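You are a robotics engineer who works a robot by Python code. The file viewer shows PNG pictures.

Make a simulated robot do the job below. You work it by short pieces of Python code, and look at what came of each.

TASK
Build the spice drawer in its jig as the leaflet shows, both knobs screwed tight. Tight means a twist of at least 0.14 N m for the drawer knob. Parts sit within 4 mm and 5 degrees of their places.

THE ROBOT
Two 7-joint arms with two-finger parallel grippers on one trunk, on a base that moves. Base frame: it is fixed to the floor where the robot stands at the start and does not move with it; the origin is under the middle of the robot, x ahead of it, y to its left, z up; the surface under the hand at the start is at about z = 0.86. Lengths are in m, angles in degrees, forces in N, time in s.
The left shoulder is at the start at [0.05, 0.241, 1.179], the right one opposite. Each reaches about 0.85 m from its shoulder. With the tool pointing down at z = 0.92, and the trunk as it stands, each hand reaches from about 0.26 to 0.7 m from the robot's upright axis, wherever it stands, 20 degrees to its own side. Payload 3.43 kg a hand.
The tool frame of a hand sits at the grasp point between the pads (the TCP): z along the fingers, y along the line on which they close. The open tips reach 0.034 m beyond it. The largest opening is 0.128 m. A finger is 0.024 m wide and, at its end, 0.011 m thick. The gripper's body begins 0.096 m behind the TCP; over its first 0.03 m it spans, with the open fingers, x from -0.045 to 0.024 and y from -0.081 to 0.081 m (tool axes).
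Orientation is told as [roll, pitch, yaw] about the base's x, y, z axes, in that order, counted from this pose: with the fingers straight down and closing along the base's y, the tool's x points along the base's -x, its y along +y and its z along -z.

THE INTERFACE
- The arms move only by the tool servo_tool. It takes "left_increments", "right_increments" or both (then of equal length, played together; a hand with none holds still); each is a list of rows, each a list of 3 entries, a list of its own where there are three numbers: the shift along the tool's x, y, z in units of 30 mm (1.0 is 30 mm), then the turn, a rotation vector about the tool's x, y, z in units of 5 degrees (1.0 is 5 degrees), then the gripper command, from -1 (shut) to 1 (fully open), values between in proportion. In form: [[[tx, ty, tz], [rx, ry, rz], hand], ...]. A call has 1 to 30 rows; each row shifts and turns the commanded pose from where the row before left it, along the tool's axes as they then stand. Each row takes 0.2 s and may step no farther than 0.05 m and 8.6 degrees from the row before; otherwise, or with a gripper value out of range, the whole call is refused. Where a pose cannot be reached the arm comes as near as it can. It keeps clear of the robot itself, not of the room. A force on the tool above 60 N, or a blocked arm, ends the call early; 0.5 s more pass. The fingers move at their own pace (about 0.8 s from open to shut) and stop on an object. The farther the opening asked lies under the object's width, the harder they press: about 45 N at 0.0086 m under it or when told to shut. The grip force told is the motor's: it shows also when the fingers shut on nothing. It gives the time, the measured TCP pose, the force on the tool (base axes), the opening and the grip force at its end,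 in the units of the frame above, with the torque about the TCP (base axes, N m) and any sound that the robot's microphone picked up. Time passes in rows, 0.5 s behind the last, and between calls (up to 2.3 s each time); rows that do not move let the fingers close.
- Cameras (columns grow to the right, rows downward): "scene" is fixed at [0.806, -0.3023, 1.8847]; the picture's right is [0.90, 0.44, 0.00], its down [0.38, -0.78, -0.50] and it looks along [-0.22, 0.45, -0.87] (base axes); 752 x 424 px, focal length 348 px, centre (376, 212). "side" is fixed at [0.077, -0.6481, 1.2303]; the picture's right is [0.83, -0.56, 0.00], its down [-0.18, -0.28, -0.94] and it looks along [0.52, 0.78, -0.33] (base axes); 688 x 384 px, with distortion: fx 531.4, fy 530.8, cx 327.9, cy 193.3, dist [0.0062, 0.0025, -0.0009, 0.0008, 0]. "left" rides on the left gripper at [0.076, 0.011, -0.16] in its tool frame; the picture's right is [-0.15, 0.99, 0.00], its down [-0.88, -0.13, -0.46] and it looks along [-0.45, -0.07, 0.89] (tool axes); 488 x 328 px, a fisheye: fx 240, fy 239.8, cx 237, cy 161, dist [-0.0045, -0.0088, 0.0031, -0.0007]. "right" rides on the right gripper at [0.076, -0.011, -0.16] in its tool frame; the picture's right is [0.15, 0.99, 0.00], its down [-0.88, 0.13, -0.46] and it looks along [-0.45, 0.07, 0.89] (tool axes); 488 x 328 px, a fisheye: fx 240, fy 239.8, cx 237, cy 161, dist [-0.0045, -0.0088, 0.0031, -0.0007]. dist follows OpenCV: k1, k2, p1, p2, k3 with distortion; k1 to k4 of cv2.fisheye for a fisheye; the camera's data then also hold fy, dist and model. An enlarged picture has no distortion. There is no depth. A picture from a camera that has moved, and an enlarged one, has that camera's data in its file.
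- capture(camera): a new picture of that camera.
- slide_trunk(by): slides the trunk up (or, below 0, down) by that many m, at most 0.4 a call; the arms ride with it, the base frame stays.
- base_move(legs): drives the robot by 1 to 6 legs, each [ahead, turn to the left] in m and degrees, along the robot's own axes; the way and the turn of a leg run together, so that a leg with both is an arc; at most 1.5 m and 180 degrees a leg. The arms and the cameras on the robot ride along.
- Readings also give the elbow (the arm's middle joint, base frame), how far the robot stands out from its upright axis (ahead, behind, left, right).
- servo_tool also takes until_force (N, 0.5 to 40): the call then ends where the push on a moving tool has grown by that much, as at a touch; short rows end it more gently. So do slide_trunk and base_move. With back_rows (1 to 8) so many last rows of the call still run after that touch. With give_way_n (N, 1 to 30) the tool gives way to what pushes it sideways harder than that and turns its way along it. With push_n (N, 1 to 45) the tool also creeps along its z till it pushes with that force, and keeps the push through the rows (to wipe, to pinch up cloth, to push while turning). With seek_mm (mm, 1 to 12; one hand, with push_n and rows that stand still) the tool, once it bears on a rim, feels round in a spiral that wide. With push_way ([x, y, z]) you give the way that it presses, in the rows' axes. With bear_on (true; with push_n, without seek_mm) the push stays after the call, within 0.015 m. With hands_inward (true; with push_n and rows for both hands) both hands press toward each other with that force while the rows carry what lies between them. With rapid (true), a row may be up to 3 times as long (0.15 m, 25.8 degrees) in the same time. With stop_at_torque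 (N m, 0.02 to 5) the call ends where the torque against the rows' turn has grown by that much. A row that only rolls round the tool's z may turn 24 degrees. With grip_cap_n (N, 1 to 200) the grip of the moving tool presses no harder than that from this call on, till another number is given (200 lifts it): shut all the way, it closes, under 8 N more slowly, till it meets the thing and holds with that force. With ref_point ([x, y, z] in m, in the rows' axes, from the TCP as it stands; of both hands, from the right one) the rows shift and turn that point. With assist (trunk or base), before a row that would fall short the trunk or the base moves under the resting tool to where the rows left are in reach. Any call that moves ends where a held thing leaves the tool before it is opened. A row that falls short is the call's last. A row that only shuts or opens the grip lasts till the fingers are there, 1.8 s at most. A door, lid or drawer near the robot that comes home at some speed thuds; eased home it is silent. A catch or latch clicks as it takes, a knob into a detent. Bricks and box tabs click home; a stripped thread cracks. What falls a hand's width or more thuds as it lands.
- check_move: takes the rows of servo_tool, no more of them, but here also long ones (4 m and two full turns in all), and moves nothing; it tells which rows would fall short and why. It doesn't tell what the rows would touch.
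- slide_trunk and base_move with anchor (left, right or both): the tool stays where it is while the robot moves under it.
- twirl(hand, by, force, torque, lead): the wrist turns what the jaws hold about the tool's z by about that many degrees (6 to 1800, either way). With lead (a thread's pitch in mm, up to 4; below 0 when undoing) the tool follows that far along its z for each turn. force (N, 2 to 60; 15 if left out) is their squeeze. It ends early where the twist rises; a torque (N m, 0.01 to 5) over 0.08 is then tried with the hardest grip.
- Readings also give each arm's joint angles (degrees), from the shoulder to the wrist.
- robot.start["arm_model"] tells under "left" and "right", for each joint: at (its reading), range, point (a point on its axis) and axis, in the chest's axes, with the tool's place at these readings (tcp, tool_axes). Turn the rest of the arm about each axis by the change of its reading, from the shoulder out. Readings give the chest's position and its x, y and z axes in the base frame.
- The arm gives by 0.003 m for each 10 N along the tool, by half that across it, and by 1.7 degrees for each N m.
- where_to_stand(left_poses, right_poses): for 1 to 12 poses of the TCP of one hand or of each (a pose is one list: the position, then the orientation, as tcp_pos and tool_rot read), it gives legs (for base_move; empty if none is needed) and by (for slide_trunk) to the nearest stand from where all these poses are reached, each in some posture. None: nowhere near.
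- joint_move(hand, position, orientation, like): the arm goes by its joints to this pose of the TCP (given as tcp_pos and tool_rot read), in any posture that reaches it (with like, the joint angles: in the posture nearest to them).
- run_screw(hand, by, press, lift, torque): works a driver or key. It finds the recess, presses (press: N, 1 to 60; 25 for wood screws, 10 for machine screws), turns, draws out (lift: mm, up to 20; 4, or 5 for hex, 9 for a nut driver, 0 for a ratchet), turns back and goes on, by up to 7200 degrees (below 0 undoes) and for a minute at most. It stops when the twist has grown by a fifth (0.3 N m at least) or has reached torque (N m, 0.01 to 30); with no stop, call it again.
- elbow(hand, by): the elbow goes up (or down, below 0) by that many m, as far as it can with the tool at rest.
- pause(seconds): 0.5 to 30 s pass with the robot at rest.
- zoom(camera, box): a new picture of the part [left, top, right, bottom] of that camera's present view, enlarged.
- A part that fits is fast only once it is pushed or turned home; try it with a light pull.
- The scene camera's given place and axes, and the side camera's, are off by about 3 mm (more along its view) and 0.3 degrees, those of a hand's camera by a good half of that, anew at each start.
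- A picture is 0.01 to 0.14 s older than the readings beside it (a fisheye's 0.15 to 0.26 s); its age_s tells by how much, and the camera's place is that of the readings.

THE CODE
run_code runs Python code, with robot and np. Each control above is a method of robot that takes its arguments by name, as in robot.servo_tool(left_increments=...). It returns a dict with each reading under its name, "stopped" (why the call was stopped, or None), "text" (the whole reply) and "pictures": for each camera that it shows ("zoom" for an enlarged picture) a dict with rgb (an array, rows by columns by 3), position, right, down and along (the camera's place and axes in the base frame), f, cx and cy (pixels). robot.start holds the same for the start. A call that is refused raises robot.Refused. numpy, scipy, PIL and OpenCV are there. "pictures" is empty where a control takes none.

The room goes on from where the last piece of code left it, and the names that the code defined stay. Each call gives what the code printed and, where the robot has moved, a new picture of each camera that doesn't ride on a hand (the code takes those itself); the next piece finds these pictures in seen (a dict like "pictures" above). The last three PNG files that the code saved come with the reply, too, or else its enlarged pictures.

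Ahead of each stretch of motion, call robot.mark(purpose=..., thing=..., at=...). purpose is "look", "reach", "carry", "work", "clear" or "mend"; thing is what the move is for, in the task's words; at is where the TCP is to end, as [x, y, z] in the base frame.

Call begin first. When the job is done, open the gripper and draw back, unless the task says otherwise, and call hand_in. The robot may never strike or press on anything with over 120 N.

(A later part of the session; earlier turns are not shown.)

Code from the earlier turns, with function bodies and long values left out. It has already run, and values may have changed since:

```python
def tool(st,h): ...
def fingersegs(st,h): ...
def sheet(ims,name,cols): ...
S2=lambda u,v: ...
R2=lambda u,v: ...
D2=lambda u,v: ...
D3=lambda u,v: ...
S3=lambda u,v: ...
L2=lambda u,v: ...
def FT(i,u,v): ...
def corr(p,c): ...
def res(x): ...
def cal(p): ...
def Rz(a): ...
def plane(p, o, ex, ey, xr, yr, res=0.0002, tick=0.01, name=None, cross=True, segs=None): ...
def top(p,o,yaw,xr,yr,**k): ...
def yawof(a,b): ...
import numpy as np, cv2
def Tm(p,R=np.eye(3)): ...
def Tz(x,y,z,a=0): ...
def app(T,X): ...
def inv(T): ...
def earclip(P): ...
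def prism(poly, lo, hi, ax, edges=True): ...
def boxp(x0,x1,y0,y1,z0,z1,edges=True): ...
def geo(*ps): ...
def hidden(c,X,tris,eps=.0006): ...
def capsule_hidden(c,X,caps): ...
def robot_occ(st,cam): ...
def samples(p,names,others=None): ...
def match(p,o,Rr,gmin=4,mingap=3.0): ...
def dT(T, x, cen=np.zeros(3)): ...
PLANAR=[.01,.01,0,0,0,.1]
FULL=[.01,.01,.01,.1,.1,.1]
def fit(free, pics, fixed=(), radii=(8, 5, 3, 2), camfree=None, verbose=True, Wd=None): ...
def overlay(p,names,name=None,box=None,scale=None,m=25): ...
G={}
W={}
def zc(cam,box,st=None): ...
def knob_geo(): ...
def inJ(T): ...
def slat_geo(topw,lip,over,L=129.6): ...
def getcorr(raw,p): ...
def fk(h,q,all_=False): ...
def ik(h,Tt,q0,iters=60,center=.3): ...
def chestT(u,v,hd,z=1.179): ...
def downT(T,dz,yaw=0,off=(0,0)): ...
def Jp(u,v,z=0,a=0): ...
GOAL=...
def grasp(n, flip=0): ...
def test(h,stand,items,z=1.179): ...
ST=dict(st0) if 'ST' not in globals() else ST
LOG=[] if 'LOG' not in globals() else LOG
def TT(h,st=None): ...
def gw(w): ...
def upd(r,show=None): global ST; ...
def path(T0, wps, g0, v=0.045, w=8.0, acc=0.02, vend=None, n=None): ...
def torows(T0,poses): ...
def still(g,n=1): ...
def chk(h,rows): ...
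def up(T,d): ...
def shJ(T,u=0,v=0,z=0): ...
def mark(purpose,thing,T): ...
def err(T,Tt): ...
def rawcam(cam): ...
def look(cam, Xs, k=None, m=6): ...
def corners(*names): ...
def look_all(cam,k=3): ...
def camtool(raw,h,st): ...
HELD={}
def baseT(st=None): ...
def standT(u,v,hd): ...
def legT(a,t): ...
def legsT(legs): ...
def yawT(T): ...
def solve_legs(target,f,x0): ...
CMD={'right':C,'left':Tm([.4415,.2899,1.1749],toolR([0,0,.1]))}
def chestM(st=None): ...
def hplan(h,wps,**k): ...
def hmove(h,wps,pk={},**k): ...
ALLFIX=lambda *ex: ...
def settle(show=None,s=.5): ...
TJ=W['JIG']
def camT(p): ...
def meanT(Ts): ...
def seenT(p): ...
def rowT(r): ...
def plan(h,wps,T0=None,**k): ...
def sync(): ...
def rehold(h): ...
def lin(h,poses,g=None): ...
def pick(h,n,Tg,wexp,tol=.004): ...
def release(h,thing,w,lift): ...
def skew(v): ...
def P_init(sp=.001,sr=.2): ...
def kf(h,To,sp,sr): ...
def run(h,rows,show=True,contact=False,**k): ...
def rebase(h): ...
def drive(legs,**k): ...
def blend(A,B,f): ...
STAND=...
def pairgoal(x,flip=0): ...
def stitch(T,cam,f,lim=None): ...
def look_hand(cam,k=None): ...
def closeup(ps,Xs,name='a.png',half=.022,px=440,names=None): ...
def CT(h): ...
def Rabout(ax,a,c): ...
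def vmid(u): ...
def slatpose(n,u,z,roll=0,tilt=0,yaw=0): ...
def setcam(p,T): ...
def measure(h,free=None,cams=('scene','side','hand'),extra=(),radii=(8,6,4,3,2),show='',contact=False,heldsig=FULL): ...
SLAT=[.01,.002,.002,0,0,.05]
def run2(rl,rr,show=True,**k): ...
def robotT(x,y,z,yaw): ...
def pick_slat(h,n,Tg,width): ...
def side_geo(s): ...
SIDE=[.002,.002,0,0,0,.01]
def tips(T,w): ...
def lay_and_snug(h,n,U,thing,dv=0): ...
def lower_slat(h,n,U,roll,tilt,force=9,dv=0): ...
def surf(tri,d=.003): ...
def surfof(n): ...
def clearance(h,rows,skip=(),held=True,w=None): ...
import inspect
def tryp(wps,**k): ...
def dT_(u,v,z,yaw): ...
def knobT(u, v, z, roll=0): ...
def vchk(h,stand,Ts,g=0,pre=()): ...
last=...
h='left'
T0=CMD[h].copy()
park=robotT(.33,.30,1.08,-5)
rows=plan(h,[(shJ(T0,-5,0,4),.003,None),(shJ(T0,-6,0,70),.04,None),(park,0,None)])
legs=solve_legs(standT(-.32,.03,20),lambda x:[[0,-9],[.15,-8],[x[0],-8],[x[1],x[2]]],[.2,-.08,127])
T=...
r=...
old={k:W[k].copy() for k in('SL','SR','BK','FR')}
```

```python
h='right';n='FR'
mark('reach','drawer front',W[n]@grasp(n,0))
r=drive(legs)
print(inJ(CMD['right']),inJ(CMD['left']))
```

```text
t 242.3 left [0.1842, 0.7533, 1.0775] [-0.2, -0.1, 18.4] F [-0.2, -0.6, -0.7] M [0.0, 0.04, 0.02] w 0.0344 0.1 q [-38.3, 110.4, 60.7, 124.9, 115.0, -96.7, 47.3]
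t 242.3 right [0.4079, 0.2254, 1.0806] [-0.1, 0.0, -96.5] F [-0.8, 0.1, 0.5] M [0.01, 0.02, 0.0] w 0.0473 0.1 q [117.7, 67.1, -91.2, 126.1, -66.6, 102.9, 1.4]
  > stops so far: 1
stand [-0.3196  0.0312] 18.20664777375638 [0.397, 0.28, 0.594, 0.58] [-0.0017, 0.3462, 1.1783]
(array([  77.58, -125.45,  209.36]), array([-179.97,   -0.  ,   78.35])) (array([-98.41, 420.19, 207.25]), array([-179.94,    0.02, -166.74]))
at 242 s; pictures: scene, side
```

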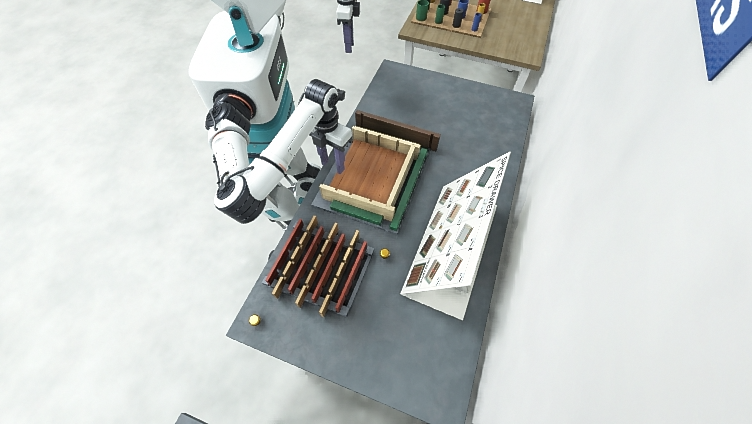

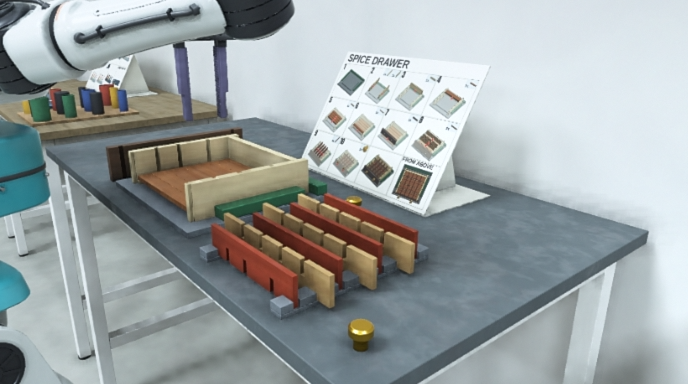

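```python
def measure2(h,free,cams=('scene','side','hand'),**k): return measure(h,free=free,cams=cams,**k)
ps=measure('right',free={'FR':PLANAR,'SL':SIDE,'SR':SIDE},cams=('scene','side','hand','left'),extra=['BK'],show='--ab')
for k in('SL','SR','FR'): print(k,inJ(W[k]))
```

```text
FR d [0.02 0.03 0.  ] [0.   0.   0.01] sd [0.04 0.06 0.  ] [0.   0.   0.03] scene:392/0.33 side:355/0.49 left:237/0.37
SL d [-0.   0.1  0. ] [ 0.    0.   -0.01] sd [0.03 0.05 0.  ] [0.   0.   0.03] scene:321/0.40 side:466/0.61 left:228/0.60
SR d [-0.03 -0.05  0.  ] [ 0.    0.   -0.01] sd [0.03 0.04 0.  ] [0.   0.   0.02] scene:281/0.40 side:347/0.76 right:335/0.51
right d [-0.1   0.12  0.06] [-0.01 -0.01 -0.  ] sd [0.24 0.17 0.11] [0.03 0.03 0.02] SR:335/0.51 BK:135/0.32 S1:10/1.31 S2:9/0.44 S3:76/0.57 S4:10/0.49 S5:74/0.51 S6:155/0.91 C1:79/0.24 C2:39/0.3
left d [-0.04 -0.21  0.37] [0.02 0.02 0.02] sd [0.4  0.35 0.35] [0.04 0.05 0.03] FR:237/0.37 SL:228/0.60 S1:15/0.72 S2:15/0.59 S3:10/0.82 S5:7/0.65 S6:41/0.43 JIG:204/0.61
right seen - aim [-0.67  0.15 -0.17] [0.02 0.02 0.01]
left seen - aim [-1.52  0.62 -2.9 ] [-0.24 -0.17 -0.05]
FR to goal [146.78 216.45 -12.15] [  0.     0.   -91.15]
SL to goal [ 0.03 -0.38 -0.22] [ 0.   0.  -0.1]
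SR to goal [-0.08 -0.35  0.02] [ 0.    0.   -0.02]
SL (array([155.53, 137.52,  -0.12]), array([ 0. ,  0. , -0.1]))
SR (array([ 155.42, -138.25,    0.12]), array([ 0.  ,  0.  , -0.02]))
FR (array([168.18, 216.45, -12.05]), array([  0.  ,   0.  , -91.15]))
at 243 s; pictures: scene, side, a.png, b.png
```

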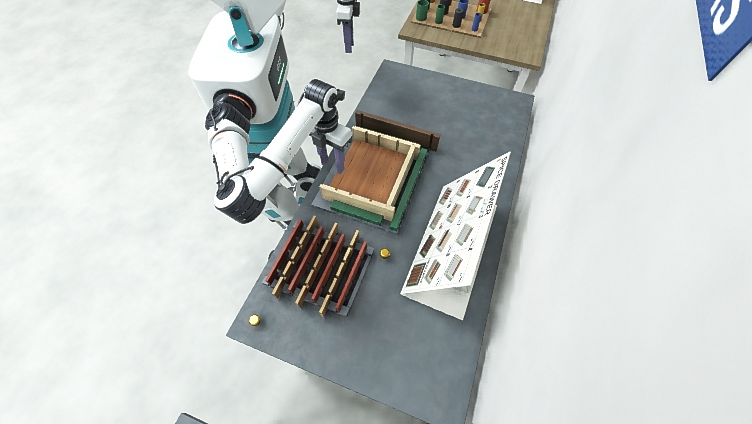

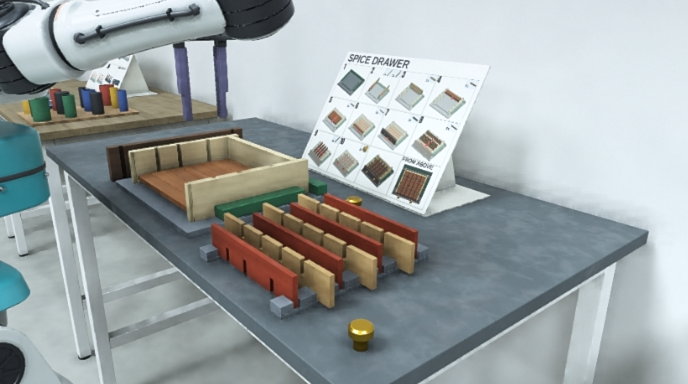

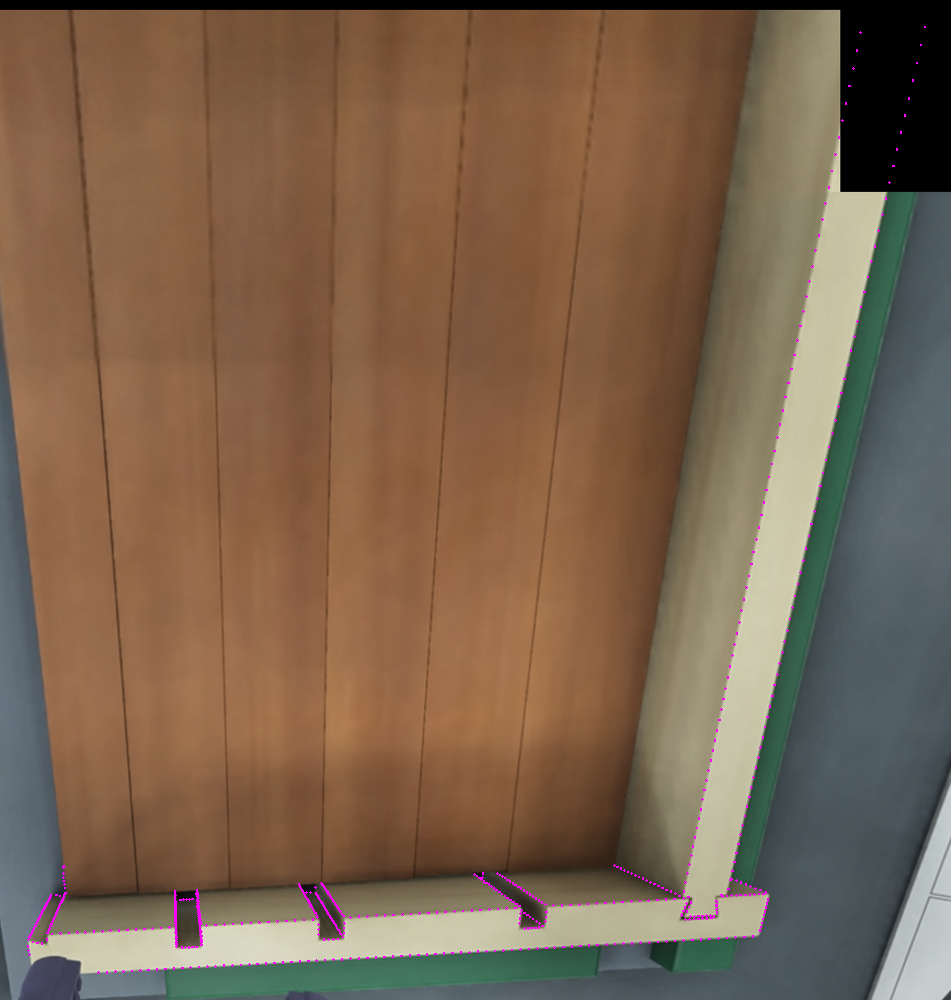

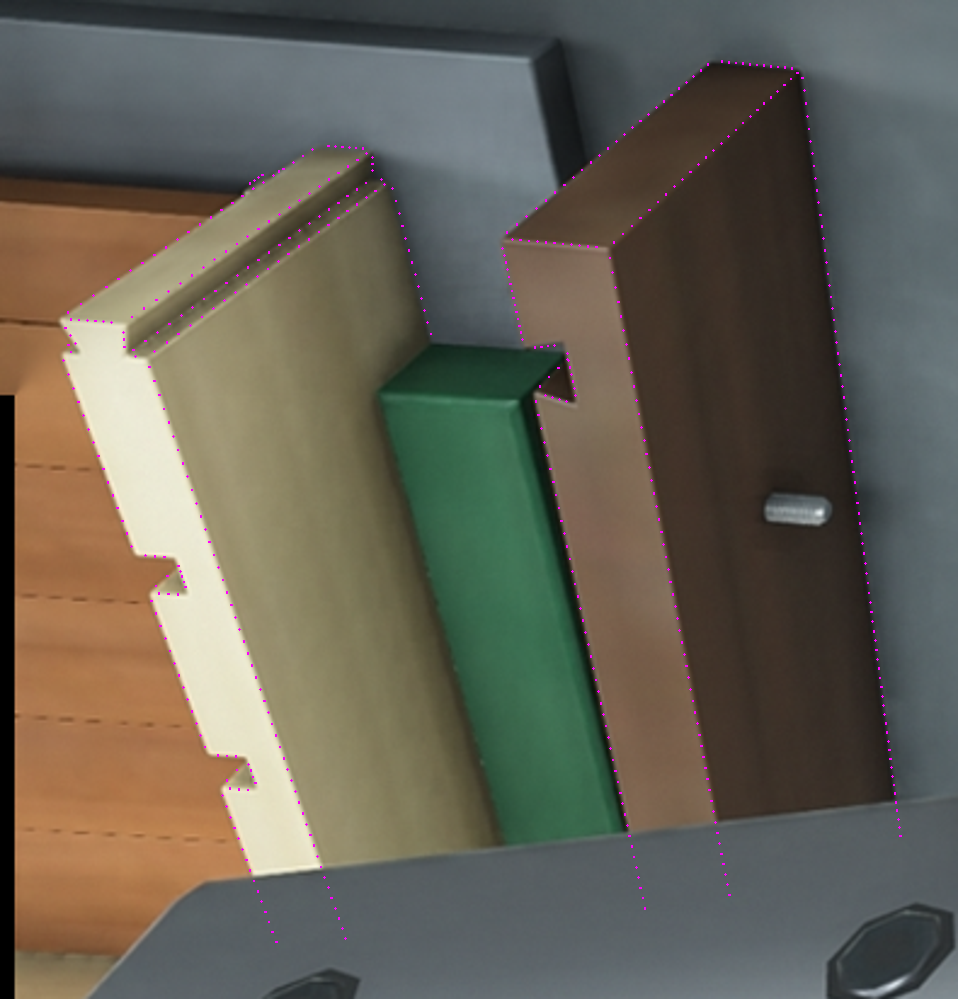

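```python
pl=ps[3]
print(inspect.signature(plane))
V=np.unique(np.round(G['FR']['tri'].reshape(-1,3)*1000,2),axis=0);print(V[V[:,2]<1])
V=np.unique(np.round(G['SL']['tri'].reshape(-1,3)*1000,2),axis=0);print(V[(V[:,2]>60)&(V[:,0]<-110)])
T=W['FR']
im=plane(pl,app(T,[-.0092,0,0]),T[:3,1],T[:3,2],(-.11,-.04),(0.0,.078),res=.0001,tick=.005,name='a.png')
```

```text
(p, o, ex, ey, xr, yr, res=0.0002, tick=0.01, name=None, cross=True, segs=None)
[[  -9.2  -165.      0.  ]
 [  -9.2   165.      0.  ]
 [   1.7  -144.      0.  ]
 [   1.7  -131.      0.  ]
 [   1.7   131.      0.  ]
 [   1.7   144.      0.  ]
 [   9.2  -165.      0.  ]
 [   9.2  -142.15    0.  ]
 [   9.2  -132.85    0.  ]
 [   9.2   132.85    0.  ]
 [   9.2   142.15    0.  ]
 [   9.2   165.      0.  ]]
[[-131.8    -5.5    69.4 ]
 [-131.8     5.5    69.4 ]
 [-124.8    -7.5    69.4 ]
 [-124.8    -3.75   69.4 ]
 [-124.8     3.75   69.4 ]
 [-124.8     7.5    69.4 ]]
at 243 s; pictures: a.png
```

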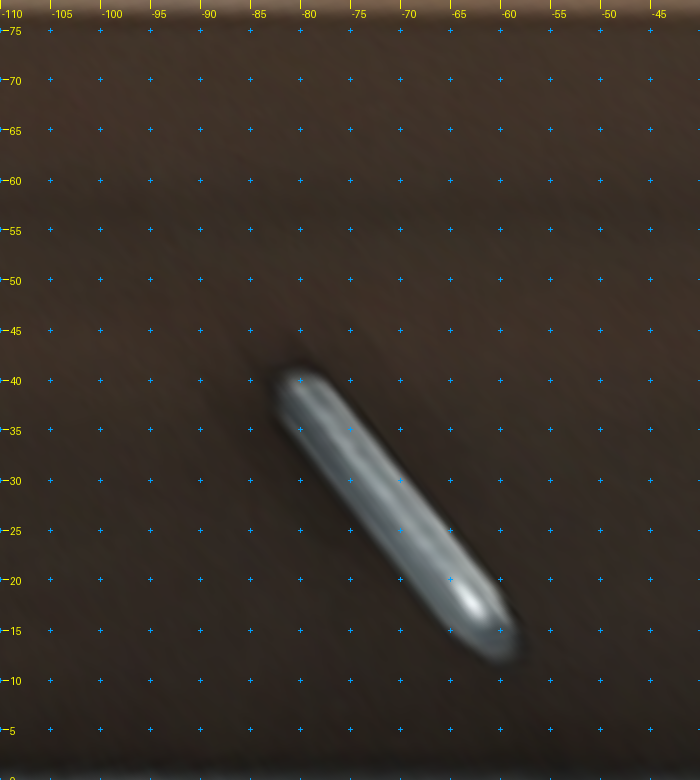

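```python
h='right';n='FR'
for fl in(0,1): print(fl,inJ(W[n]@grasp(n,fl)),inJ(GOAL[n]@grasp(n,fl)))
fl=[f for f in(0,1) if abs(yawT(inv(TJ)@W[n]@grasp(n,f)))<20][0];print(fl)
GF=grasp(n,fl);Tg=W[n]@GF;g=gw(.034)
rows=plan(h,[(up(Tg,.10),.04,g),(up(Tg,.046),0,g)]);r=chk(h,rows);clearance(h,rows)
if 'every row' in r['text']:
    mark('reach','drawer front',Tg);r=run(h,rows)
    ps=measure(h,free={n:PLANAR},extra=['SL'],show='a-b')
```

```text
0 (array([168.18, 216.45,  69.25]), array([180.  ,   0.  , 178.85])) (array([21.4, -0. , 81.4]), array([180.,   0., -90.]))
1 (array([168.18, 216.45,  69.25]), array([180.  ,   0.  ,  -1.15])) (array([21.4, -0. , 81.4]), array([180.,   0.,  90.]))
1
14 rows: every row is in reach
  clear: finger-FR 17@14
t 246.0 right [0.4676, 0.5742, 0.9866] [-0.1, -0.3, -175.9] F [0.0, 0.2, -0.4] M [-0.01, 0.0, -0.01] w 0.0345 0.1 q [103.8, 0.6, -104.3, 62.7, -70.9, 84.1, 78.6]
  > right joints allow a turn about the tool's z of: [100.0, -250.0]
  > stops so far: 1
  reading - aim [-0.09  0.14 -0.19] [0.11 0.3  0.15]
FR d [0.09 0.18 0.  ] [ 0.    0.   -0.07] sd [0.03 0.05 0.  ] [0.   0.   0.02] scene:315/0.34 side:356/0.38 right:302/1.00
right d [-0.11  0.17 -0.07] [-0.03 -0.01 -0.01] sd [0.14 0.14 0.09] [0.03 0.03 0.02] FR:302/1.00 SL:174/0.68 BK:78/0.42 S3:46/0.72 S5:61/0.31 S6:118/0.45 JIG:445/0.81
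right seen - aim [-2.3   0.   -0.05] [0.04 0.11 0.18]
FR to goal [146.88 216.63 -12.15] [  0.     0.   -91.22]
at 247 s; pictures: scene, side, a.png, b.png
```

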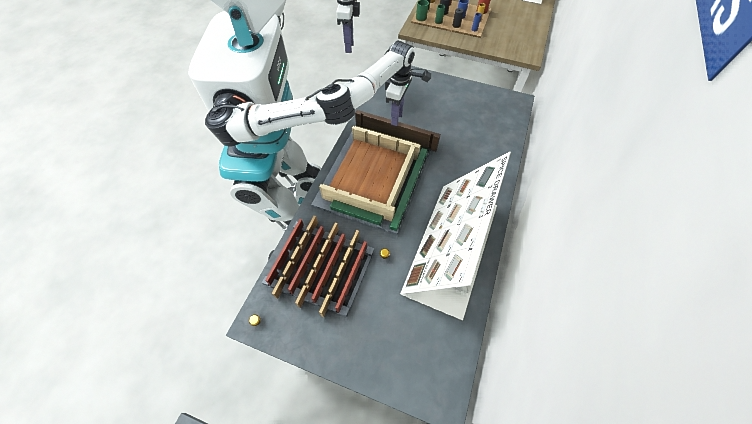

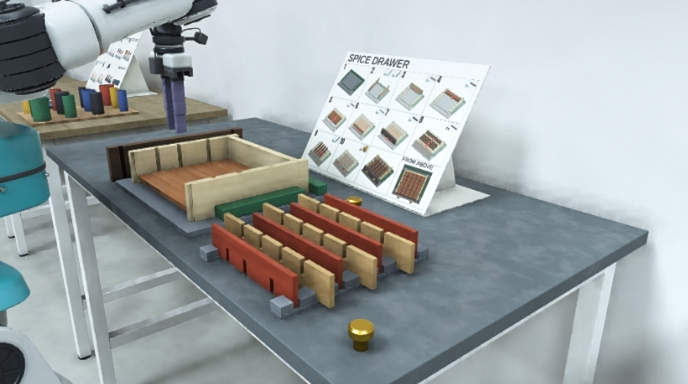

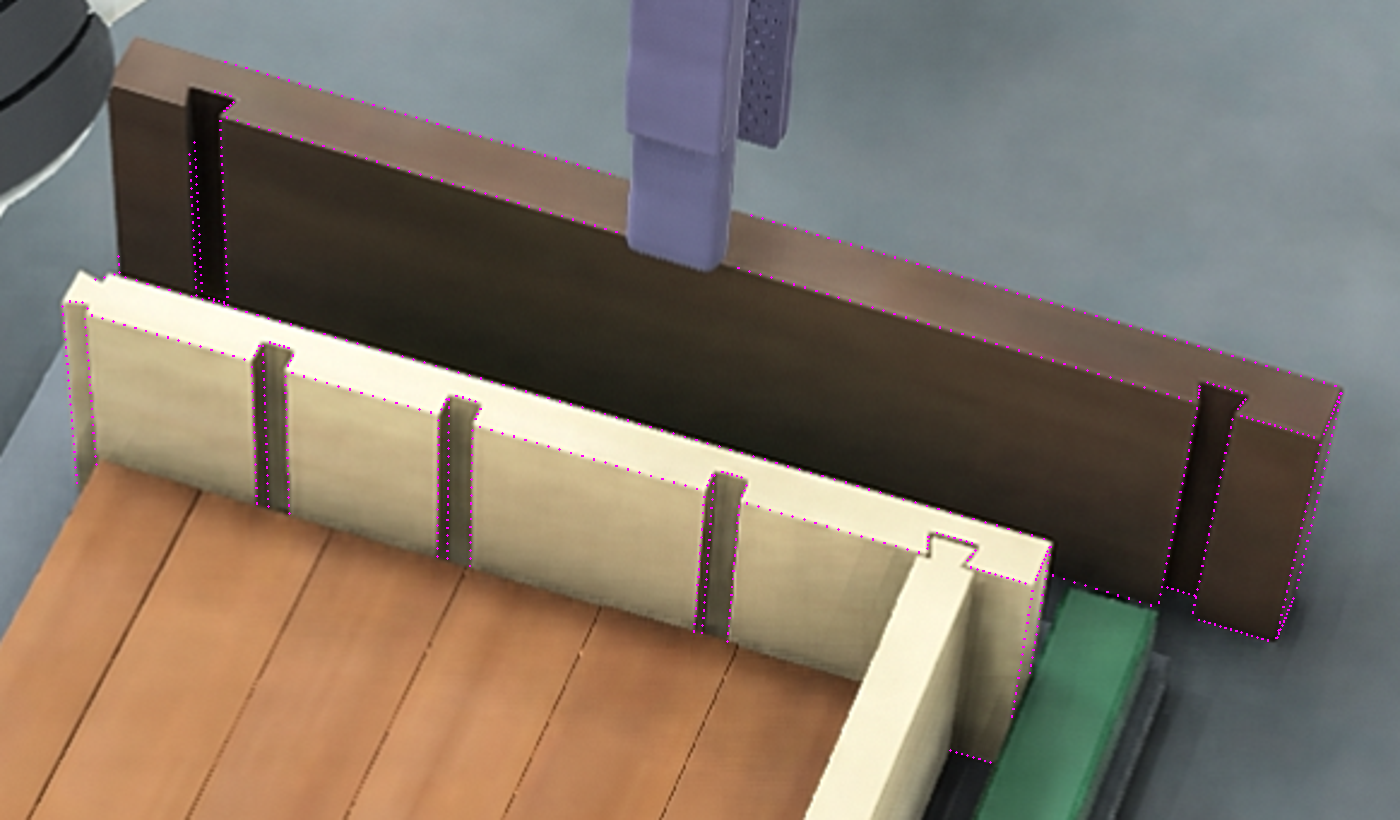

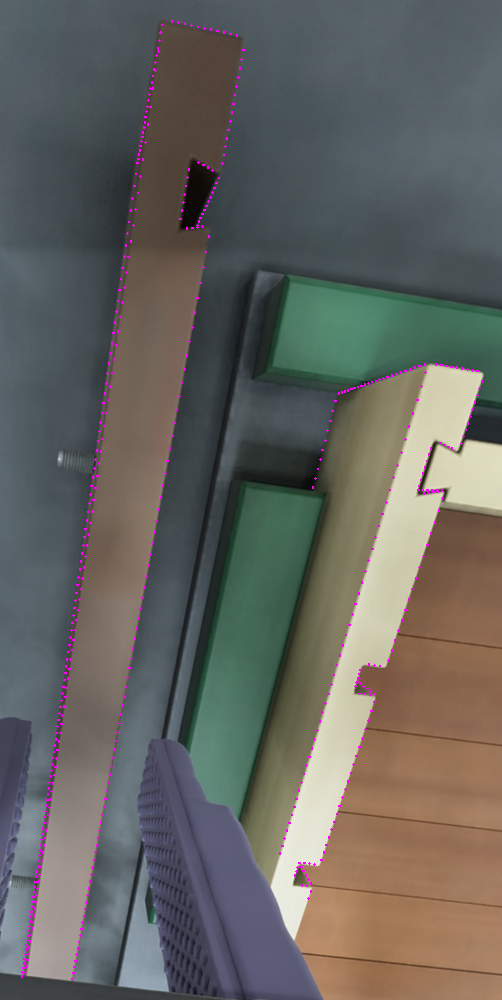

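```python
W['FR']=Jp(168.2,216.5,-12.05,-91.17);Tg=W[n]@GF
ok=pick(h,n,Tg,.0184)
GOAL['FR']=pairgoal(-.135);print(inJ(GOAL['FR']))
def frpose(z,roll=0,du=0,dv=0): return shJ(GOAL['FR'],du,dv,z)@Rabout('x',roll,[0,0,0])
if ok:
    rows=hplan(h,[(up(W[n],.02),.008),(up(W[n],.118),.025),(frpose(100),.012),(frpose(79,-.7),0)]);r=chk(h,rows);clearance(h,rows)
    print(np.round(app(inv(TJ)@frpose(79,-.7),[0,.1375,0])*1000,1))
```

```text
t 248.4 right [0.4696, 0.574, 0.9406] [0.0, -0.1, -176.3] F [-0.2, -1.1, -0.7] M [-0.03, 0.01, 0.01] w 0.0184 44.6 q [99.7, 0.2, -106.6, 62.8, -73.4, 80.0, 79.3]
  > right joints allow a turn about the tool's z of: [110.0, -250.0]
  > stops so far: 1
  reading - aim [ 1.87 -0.28 -0.19] [ 0.    0.1  -0.23]
grip 0.0184 True
span 275.9465441748495
(array([20.48, -0.23,  0.1 ]), array([ 0.  ,  0.  , -0.02]))
17 rows: every row is in reach
  clear: part-TABLE 4@1, part-SL 8@17, part-SR 11@17, part-JIG 24@1, finger-JIG 27@1
[ 20.5 137.3  77.4]
at 248 s; pictures: scene, side
```

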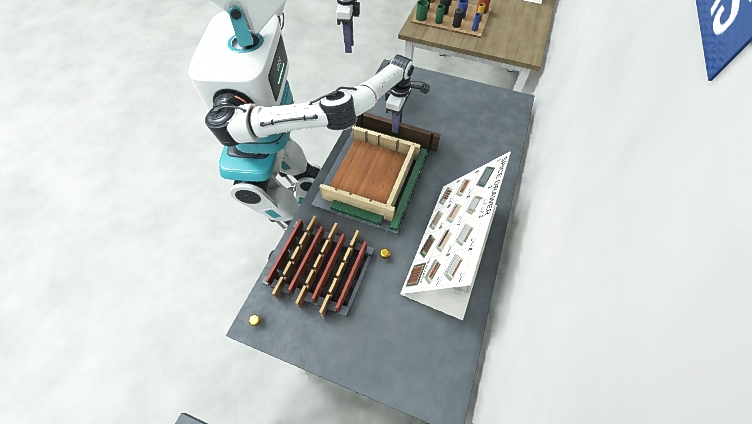

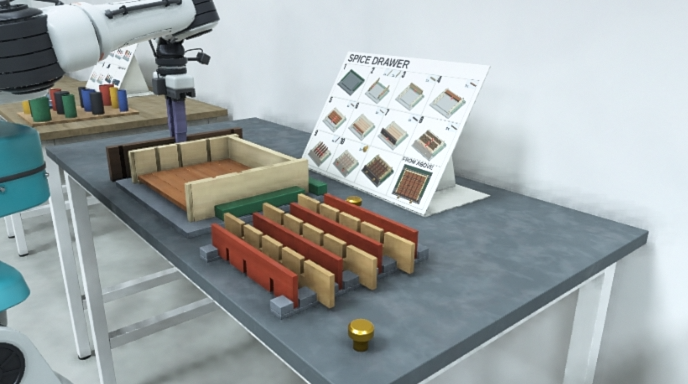

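```python
mark('carry','drawer front',GOAL['FR']@inv(HELD[h][1]))
r=run(h,rows);sync()
ps=measure(h,cams=('scene','side','hand','left'),extra=['SL','SR'],show='abc-')
def joints():
    for s,sg in(('SL',1),('SR',-1)):
        t=app(W[s],[-.1248,0,.0694]);d=app(inv(W['FR']),t)*1000
        print(s,'gap u %.2f  tongue-socket v %.2f  bottom above top %.2f'%(d[0]-9.2,d[1]-sg*137.5,-d[2]))
    print('FR',inJ(W['FR']))
joints()
```

```text
t 252.2 right [0.3414, 0.3462, 1.0309] [0.0, -0.8, -84.9] F [0.7, 0.9, -3.6] M [-0.01, 0.0, 0.01] w 0.0184 45.4 q [109.2, 41.2, -90.9, 128.6, -71.1, 91.1, 15.5]
  > right joints allow a turn about the tool's z of: [190.0, -190.0]
  > stops so far: 1
  reading - aim [ 1.6  -0.39 -1.  ] [-0.1   0.    0.07]
FR d [-0.24  1.19 -0.62] [0.2  0.16 0.21] sd [0.05 0.07 0.04] [0.02 0.05 0.01] scene:146/0.63 side:376/0.49 right:197/0.82 left:51/0.50
right d [-0.11 -0.01  0.14] [-0.01 -0.03 -0.01] sd [0.12 0.16 0.08] [0.03 0.02 0.02] FR:197/0.82 SR:92/0.63 SL:256/0.68 BK:160/0.27 S1:17/1.53 S2:17/0.26 S3:106/0.80 S4:9/0.93 S5:39/0.20 S6:44/0.
left d [-0.23 -0.67  0.22] [ 0.07 -0.01  0.03] sd [0.46 0.37 0.37] [0.04 0.06 0.04] FR:51/0.50 SL:174/0.79 S1:14/0.78 S2:13/0.44 S3:10/0.93 S6:34/0.24 JIG:387/0.83
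right seen - aim [ 0.45 -0.26 -0.02] [-0.06 -0.06  0.04]
left seen - aim [-0.95 -0.41 -1.76] [-0.18 -0.16  0.11]
FR to goal [ 0.35  0.88 78.53] [-0.56  0.1   0.25]
SL gap u 1.26  tongue-socket v -0.38  bottom above top 7.99
SR gap u 0.06  tongue-socket v -1.30  bottom above top 10.45
FR (array([20.83,  0.65, 78.63]), array([-0.56,  0.11,  0.23]))
at 253 s; pictures: scene, side, a.png, b.png, c.png
```

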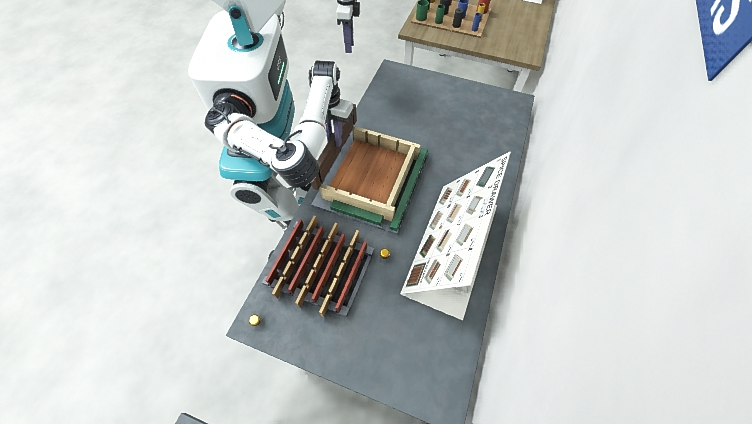

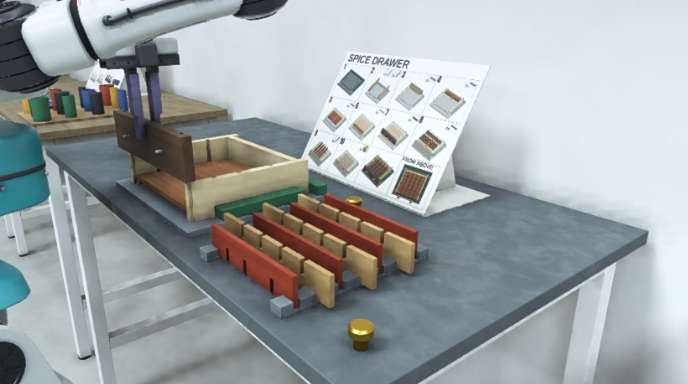

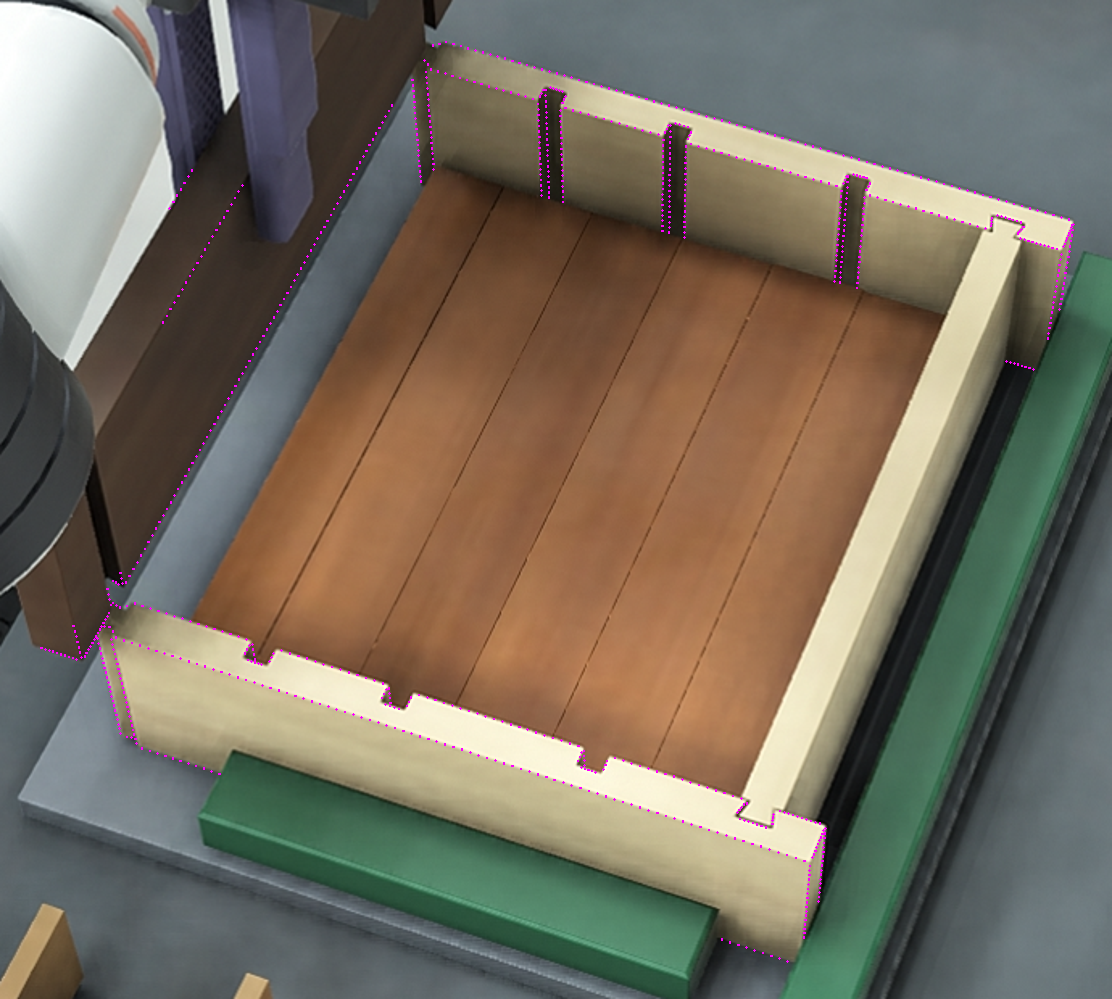

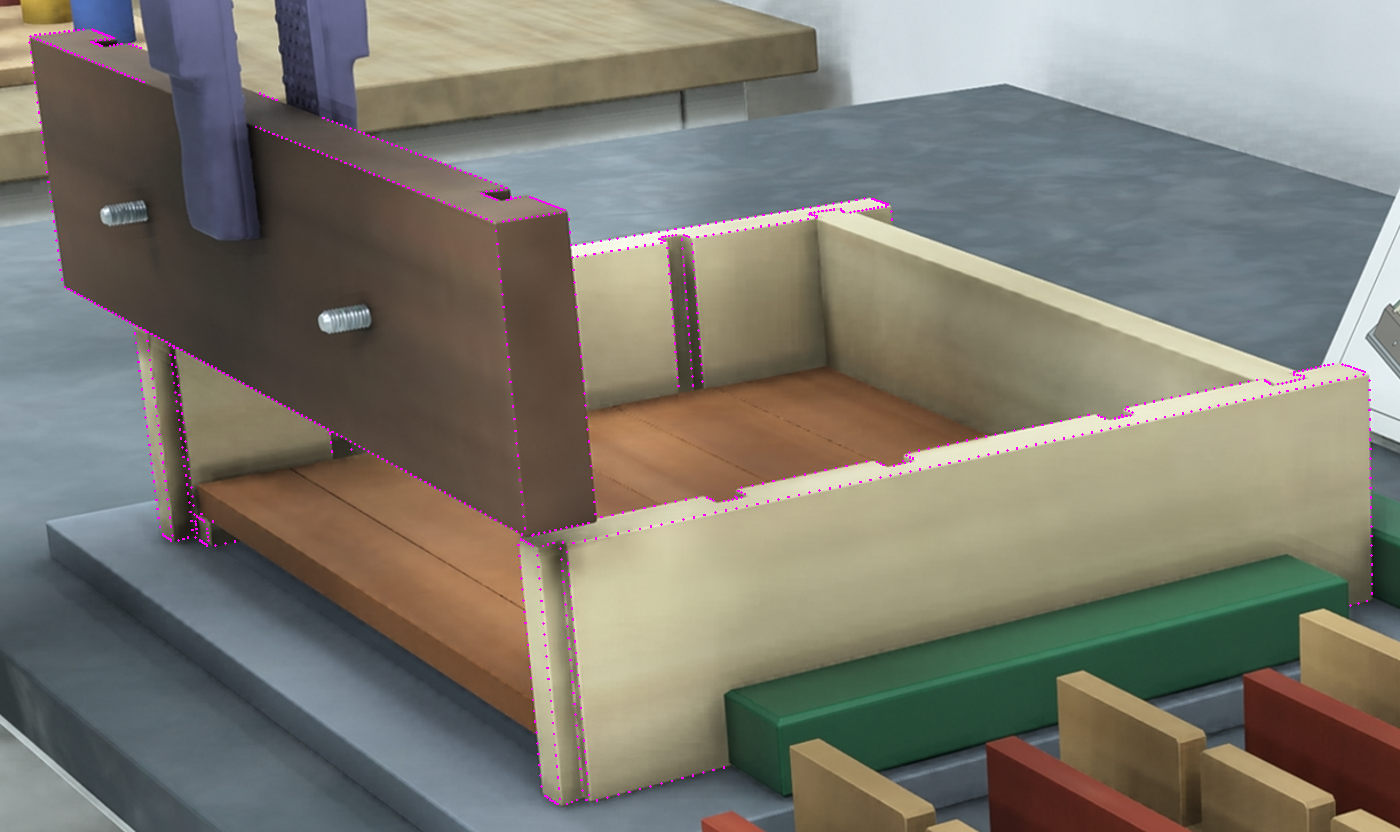

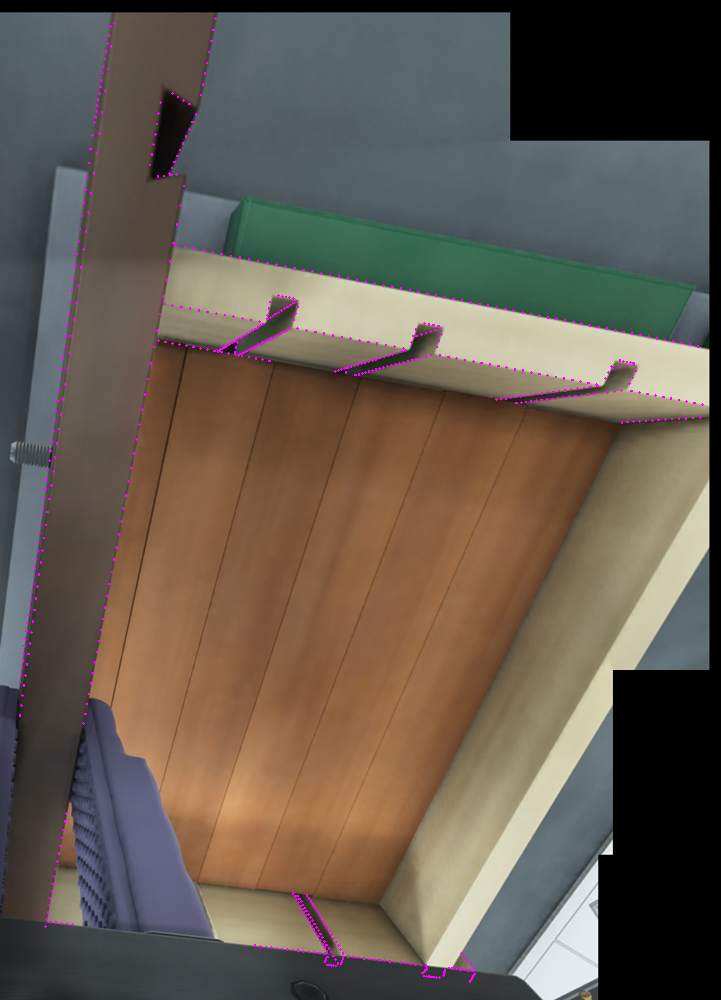

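```python
Tt=frpose(72.6,-.7,du=.1,dv=.1)
r=run(h,lin(h,[blend(W[n],Tt,.6),Tt]))
ps=measure(h,cams=('scene','side','hand','left'),extra=['SL','SR'],show='----');joints()
closeup([ps[0],ps[1],ps[2],ps[3]],[app(W[s],[-.128,0,.0694]) for s in('SL','SR')],half=.02,px=350,names=['FR','SL','SR'])
```

```text
t 253.4 right [0.3404, 0.345, 1.0257] [0.1, -0.7, -85.0] F [0.2, 0.8, -3.7] M [0.01, 0.03, 0.02] w 0.0184 44.8 q [108.5, 41.4, -91.4, 129.2, -72.2, 90.5, 15.9]
  > right joints allow a turn about the tool's z of: [190.0, -190.0]
  > stops so far: 1
  reading - aim [ 0.59 -0.78 -0.15] [0.16 0.02 0.19]
FR d [-0.43  0.19 -0.08] [ 0.06  0.02 -0.03] sd [0.05 0.07 0.04] [0.01 0.05 0.01] scene:46/0.88 side:405/0.50 right:195/0.82 left:57/0.49
right d [-0.22 -0.12  0.22] [-0.   -0.05 -0.03] sd [0.13 0.16 0.1 ] [0.03 0.02 0.02] FR:195/0.82 SR:47/1.01 SL:257/0.71 BK:145/0.28 S1:17/1.67 S2:17/0.17 S3:104/0.86 S4:9/0.93 S5:45/0.81 S6:40/0.
left d [-0.27 -0.66  0.24] [ 0.07 -0.01  0.04] sd [0.47 0.38 0.38] [0.05 0.06 0.04] FR:57/0.49 SL:167/0.77 S1:14/0.46 S2:14/0.33 S3:10/0.95 S6:33/0.22 JIG:371/0.86
right seen - aim [ 0.41 -0.07 -0.69] [0.09 0.08 0.22]
left seen - aim [-0.5  -0.24 -1.19] [-0.15 -0.11  0.08]
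FR to goal [-0.03  0.38 72.07] [-0.57  0.15  0.2 ]
SL gap u 1.51  tongue-socket v 0.07  bottom above top 1.50
SR gap u 0.57  tongue-socket v -0.85  bottom above top 3.99
FR (array([20.45,  0.14, 72.17]), array([-0.57,  0.15,  0.17]))
at 254 s; pictures: scene, side, a.png
```

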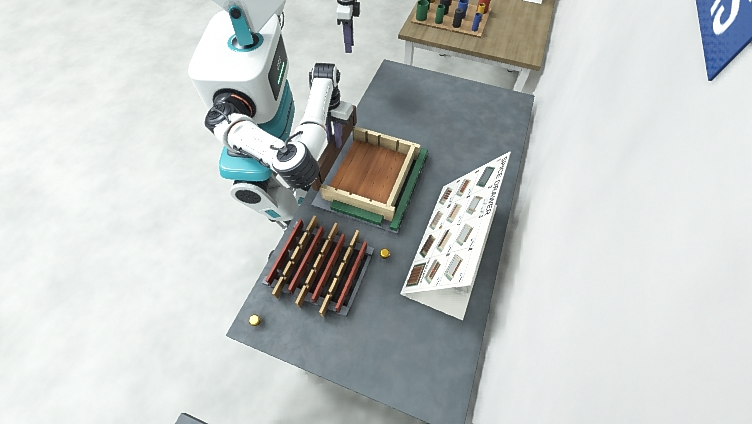

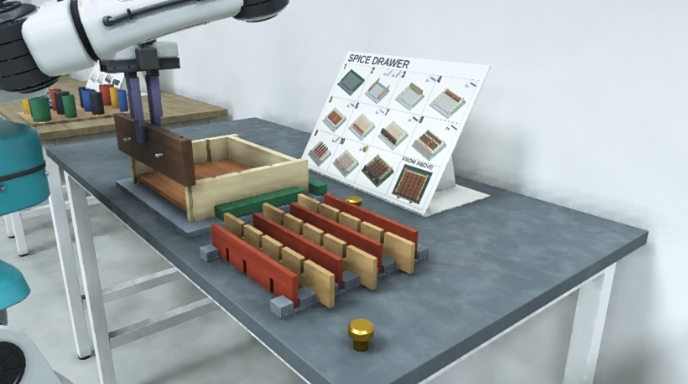

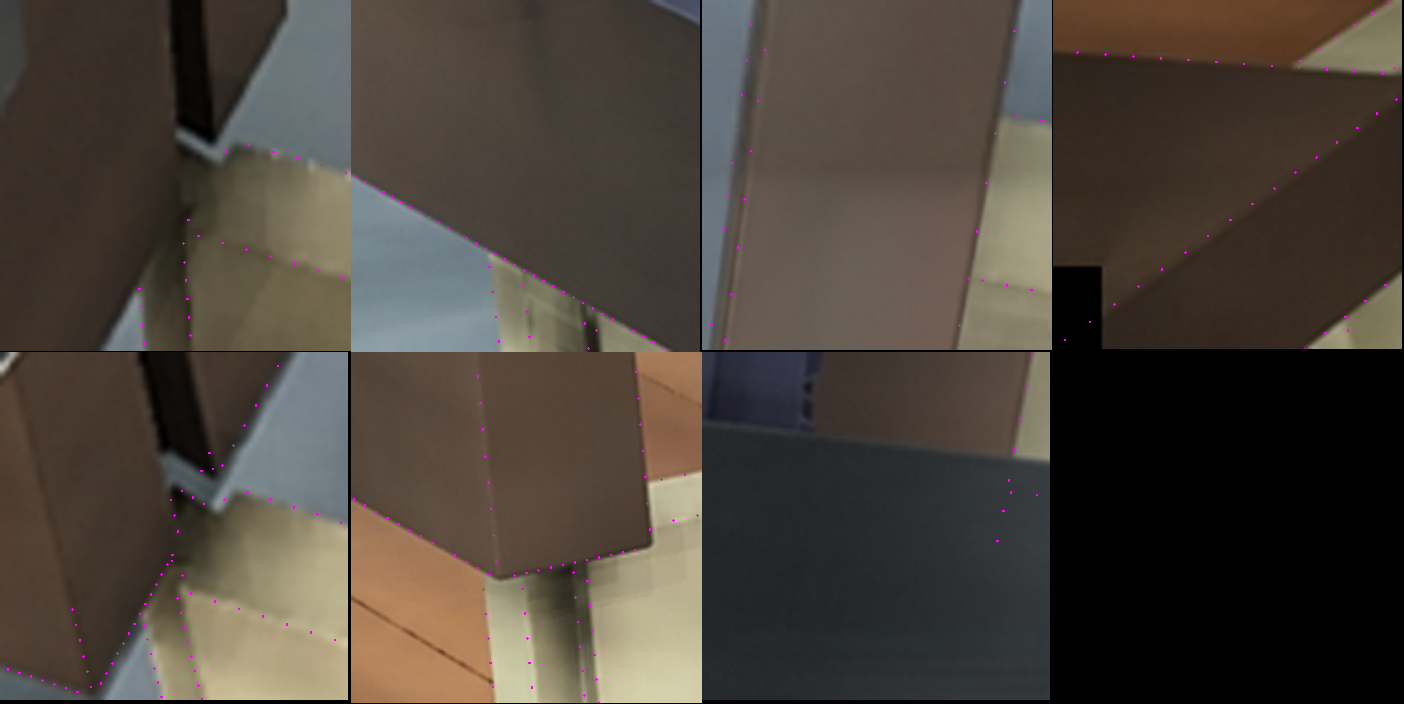

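```python
def robot_occ(st,cam):
    tr=[];caps=[]
    if st is None: return tr,caps
    for h in('left','right'):
        p,R=tool(st,h);T=Tm(p,R);w=st[h+'_grip_width']*500
        for s in(1,-1):
            tr.append(app(T,prism([(s*(w-1.5),35.5),(s*(w+13),35.5),(s*(w+13),12),(s*(w+18),5),(s*(w+22),-96),(s*(w-1.5),-96)],-13.5,13.5,0)['tri']))
        if cam==h: tr.append(app(T,boxp(-45,17,-83,83,-150,-92)['tri']))
        else:
            tr.append(app(T,boxp(-24,24,-68,68,-150,-97)['tri']));tr.append(app(T,boxp(-46,-20,-20,20,-142,-100)['tri']))
            caps.append((p-R[:,2]*.16,p-R[:,2]*.24,.042));caps.append((p+R@[.05,0,-.175],p+R@[.08,0,-.17],.024))
            e=np.array(st[h+'_elbow']);caps.append((p-R[:,2]*.236,e,.04))
            ch=np.array(st['chest position']);A=np.array(st['chest axes']);sh=ch+A[0]*.05+A[1]*(.241 if h=='left' else -.241)
            caps.append((sh,e,.05))
    return tr,caps
out=fit({'FR':FULL},ps,fixed=ALLFIX('FR'),camfree={2:[.001]*3+[.002]*3,3:[.001]*3+[.002]*3},radii=(5,4,3,2));joints()
Wb={k:W[k].copy() for k in W}
out=fit({'FR':FULL,'SL':SIDE,'SR':SIDE},ps,fixed=ALLFIX('FR','SL','SR'),camfree={2:[.001]*3+[.002]*3,3:[.001]*3+[.002]*3},radii=(4,3,2));joints()
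closeup([ps[0],ps[1]],[app(W[s],[-.128,0,.0694]) for s in('SL','SR')],half=.022,px=600,names=['FR','SL','SR'])
overlay(ps[0],['FR','SL','SR'],'b.png')
```

```text
FR d [ 0.06 -0.04  0.01] [-0.   -0.09 -0.01] sd [0.05 0.06 0.03] [0.01 0.05 0.01] scene:223/0.61 side:405/0.48 right:195/0.82 left:57/0.45
right d [-0.11 -0.06  0.09] [-0.   -0.02 -0.02] sd [0.11 0.16 0.09] [0.02 0.02 0.02] FR:195/0.82 SR:46/0.88 SL:256/0.72 BK:145/0.29 S1:17/1.70 S2:17/0.15 S3:103/0.87 S4:9/0.96 S5:45/0.82 S6:40/0.
left d [-0.15 -0.14  0.06] [ 0.02 -0.01  0.01] sd [0.46 0.37 0.38] [0.04 0.06 0.04] FR:57/0.45 SL:167/0.78 S1:14/0.39 S2:14/0.27 S3:10/0.98 S6:33/0.19 JIG:369/0.86
SL gap u 1.42  tongue-socket v 0.12  bottom above top 1.51
SR gap u 0.54  tongue-socket v -0.80  bottom above top 4.04
FR (array([20.5 ,  0.1 , 72.18]), array([-0.58,  0.06,  0.16]))
FR d [-0.   -0.01  0.  ] [-0.    0.01 -0.  ] sd [0.05 0.06 0.03] [0.01 0.05 0.01] scene:223/0.61 side:405/0.48 right:196/0.84 left:57/0.43
SL d [ 0.04 -0.    0.  ] [0.   0.   0.03] sd [0.03 0.04 0.  ] [0.   0.   0.02] scene:345/0.43 side:243/0.70 right:249/0.69 left:167/0.76
SR d [-0.03  0.01  0.  ] [ 0.    0.   -0.02] sd [0.04 0.04 0.  ] [0.   0.   0.03] scene:270/0.45 side:322/0.71 right:45/0.82
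right d [-0.01  0.1   0.01] [-0.01 -0.    0.  ] sd [0.12 0.18 0.09] [0.03 0.02 0.02] FR:196/0.84 SL:249/0.69 SR:45/0.82 BK:146/0.31 S1:17/1.70 S2:17/0.17 S3:103/0.95 S4:9/0.92 S5:46/0.90 S6:40/0.
left d [-0.02 -0.03 -0.1 ] [ 0.   -0.01  0.  ] sd [0.46 0.37 0.39] [0.05 0.06 0.04] FR:57/0.43 SL:167/0.76 S1:14/0.42 S2:14/0.27 S3:10/1.00 S6:33/0.19 JIG:371/0.87
SL gap u 1.46  tongue-socket v 0.07  bottom above top 1.51
SR gap u 0.52  tongue-socket v -0.73  bottom above top 4.04
FR (array([20.5 ,  0.08, 72.18]), array([-0.58,  0.07,  0.16]))
at 254 s; pictures: a.png, b.png
```

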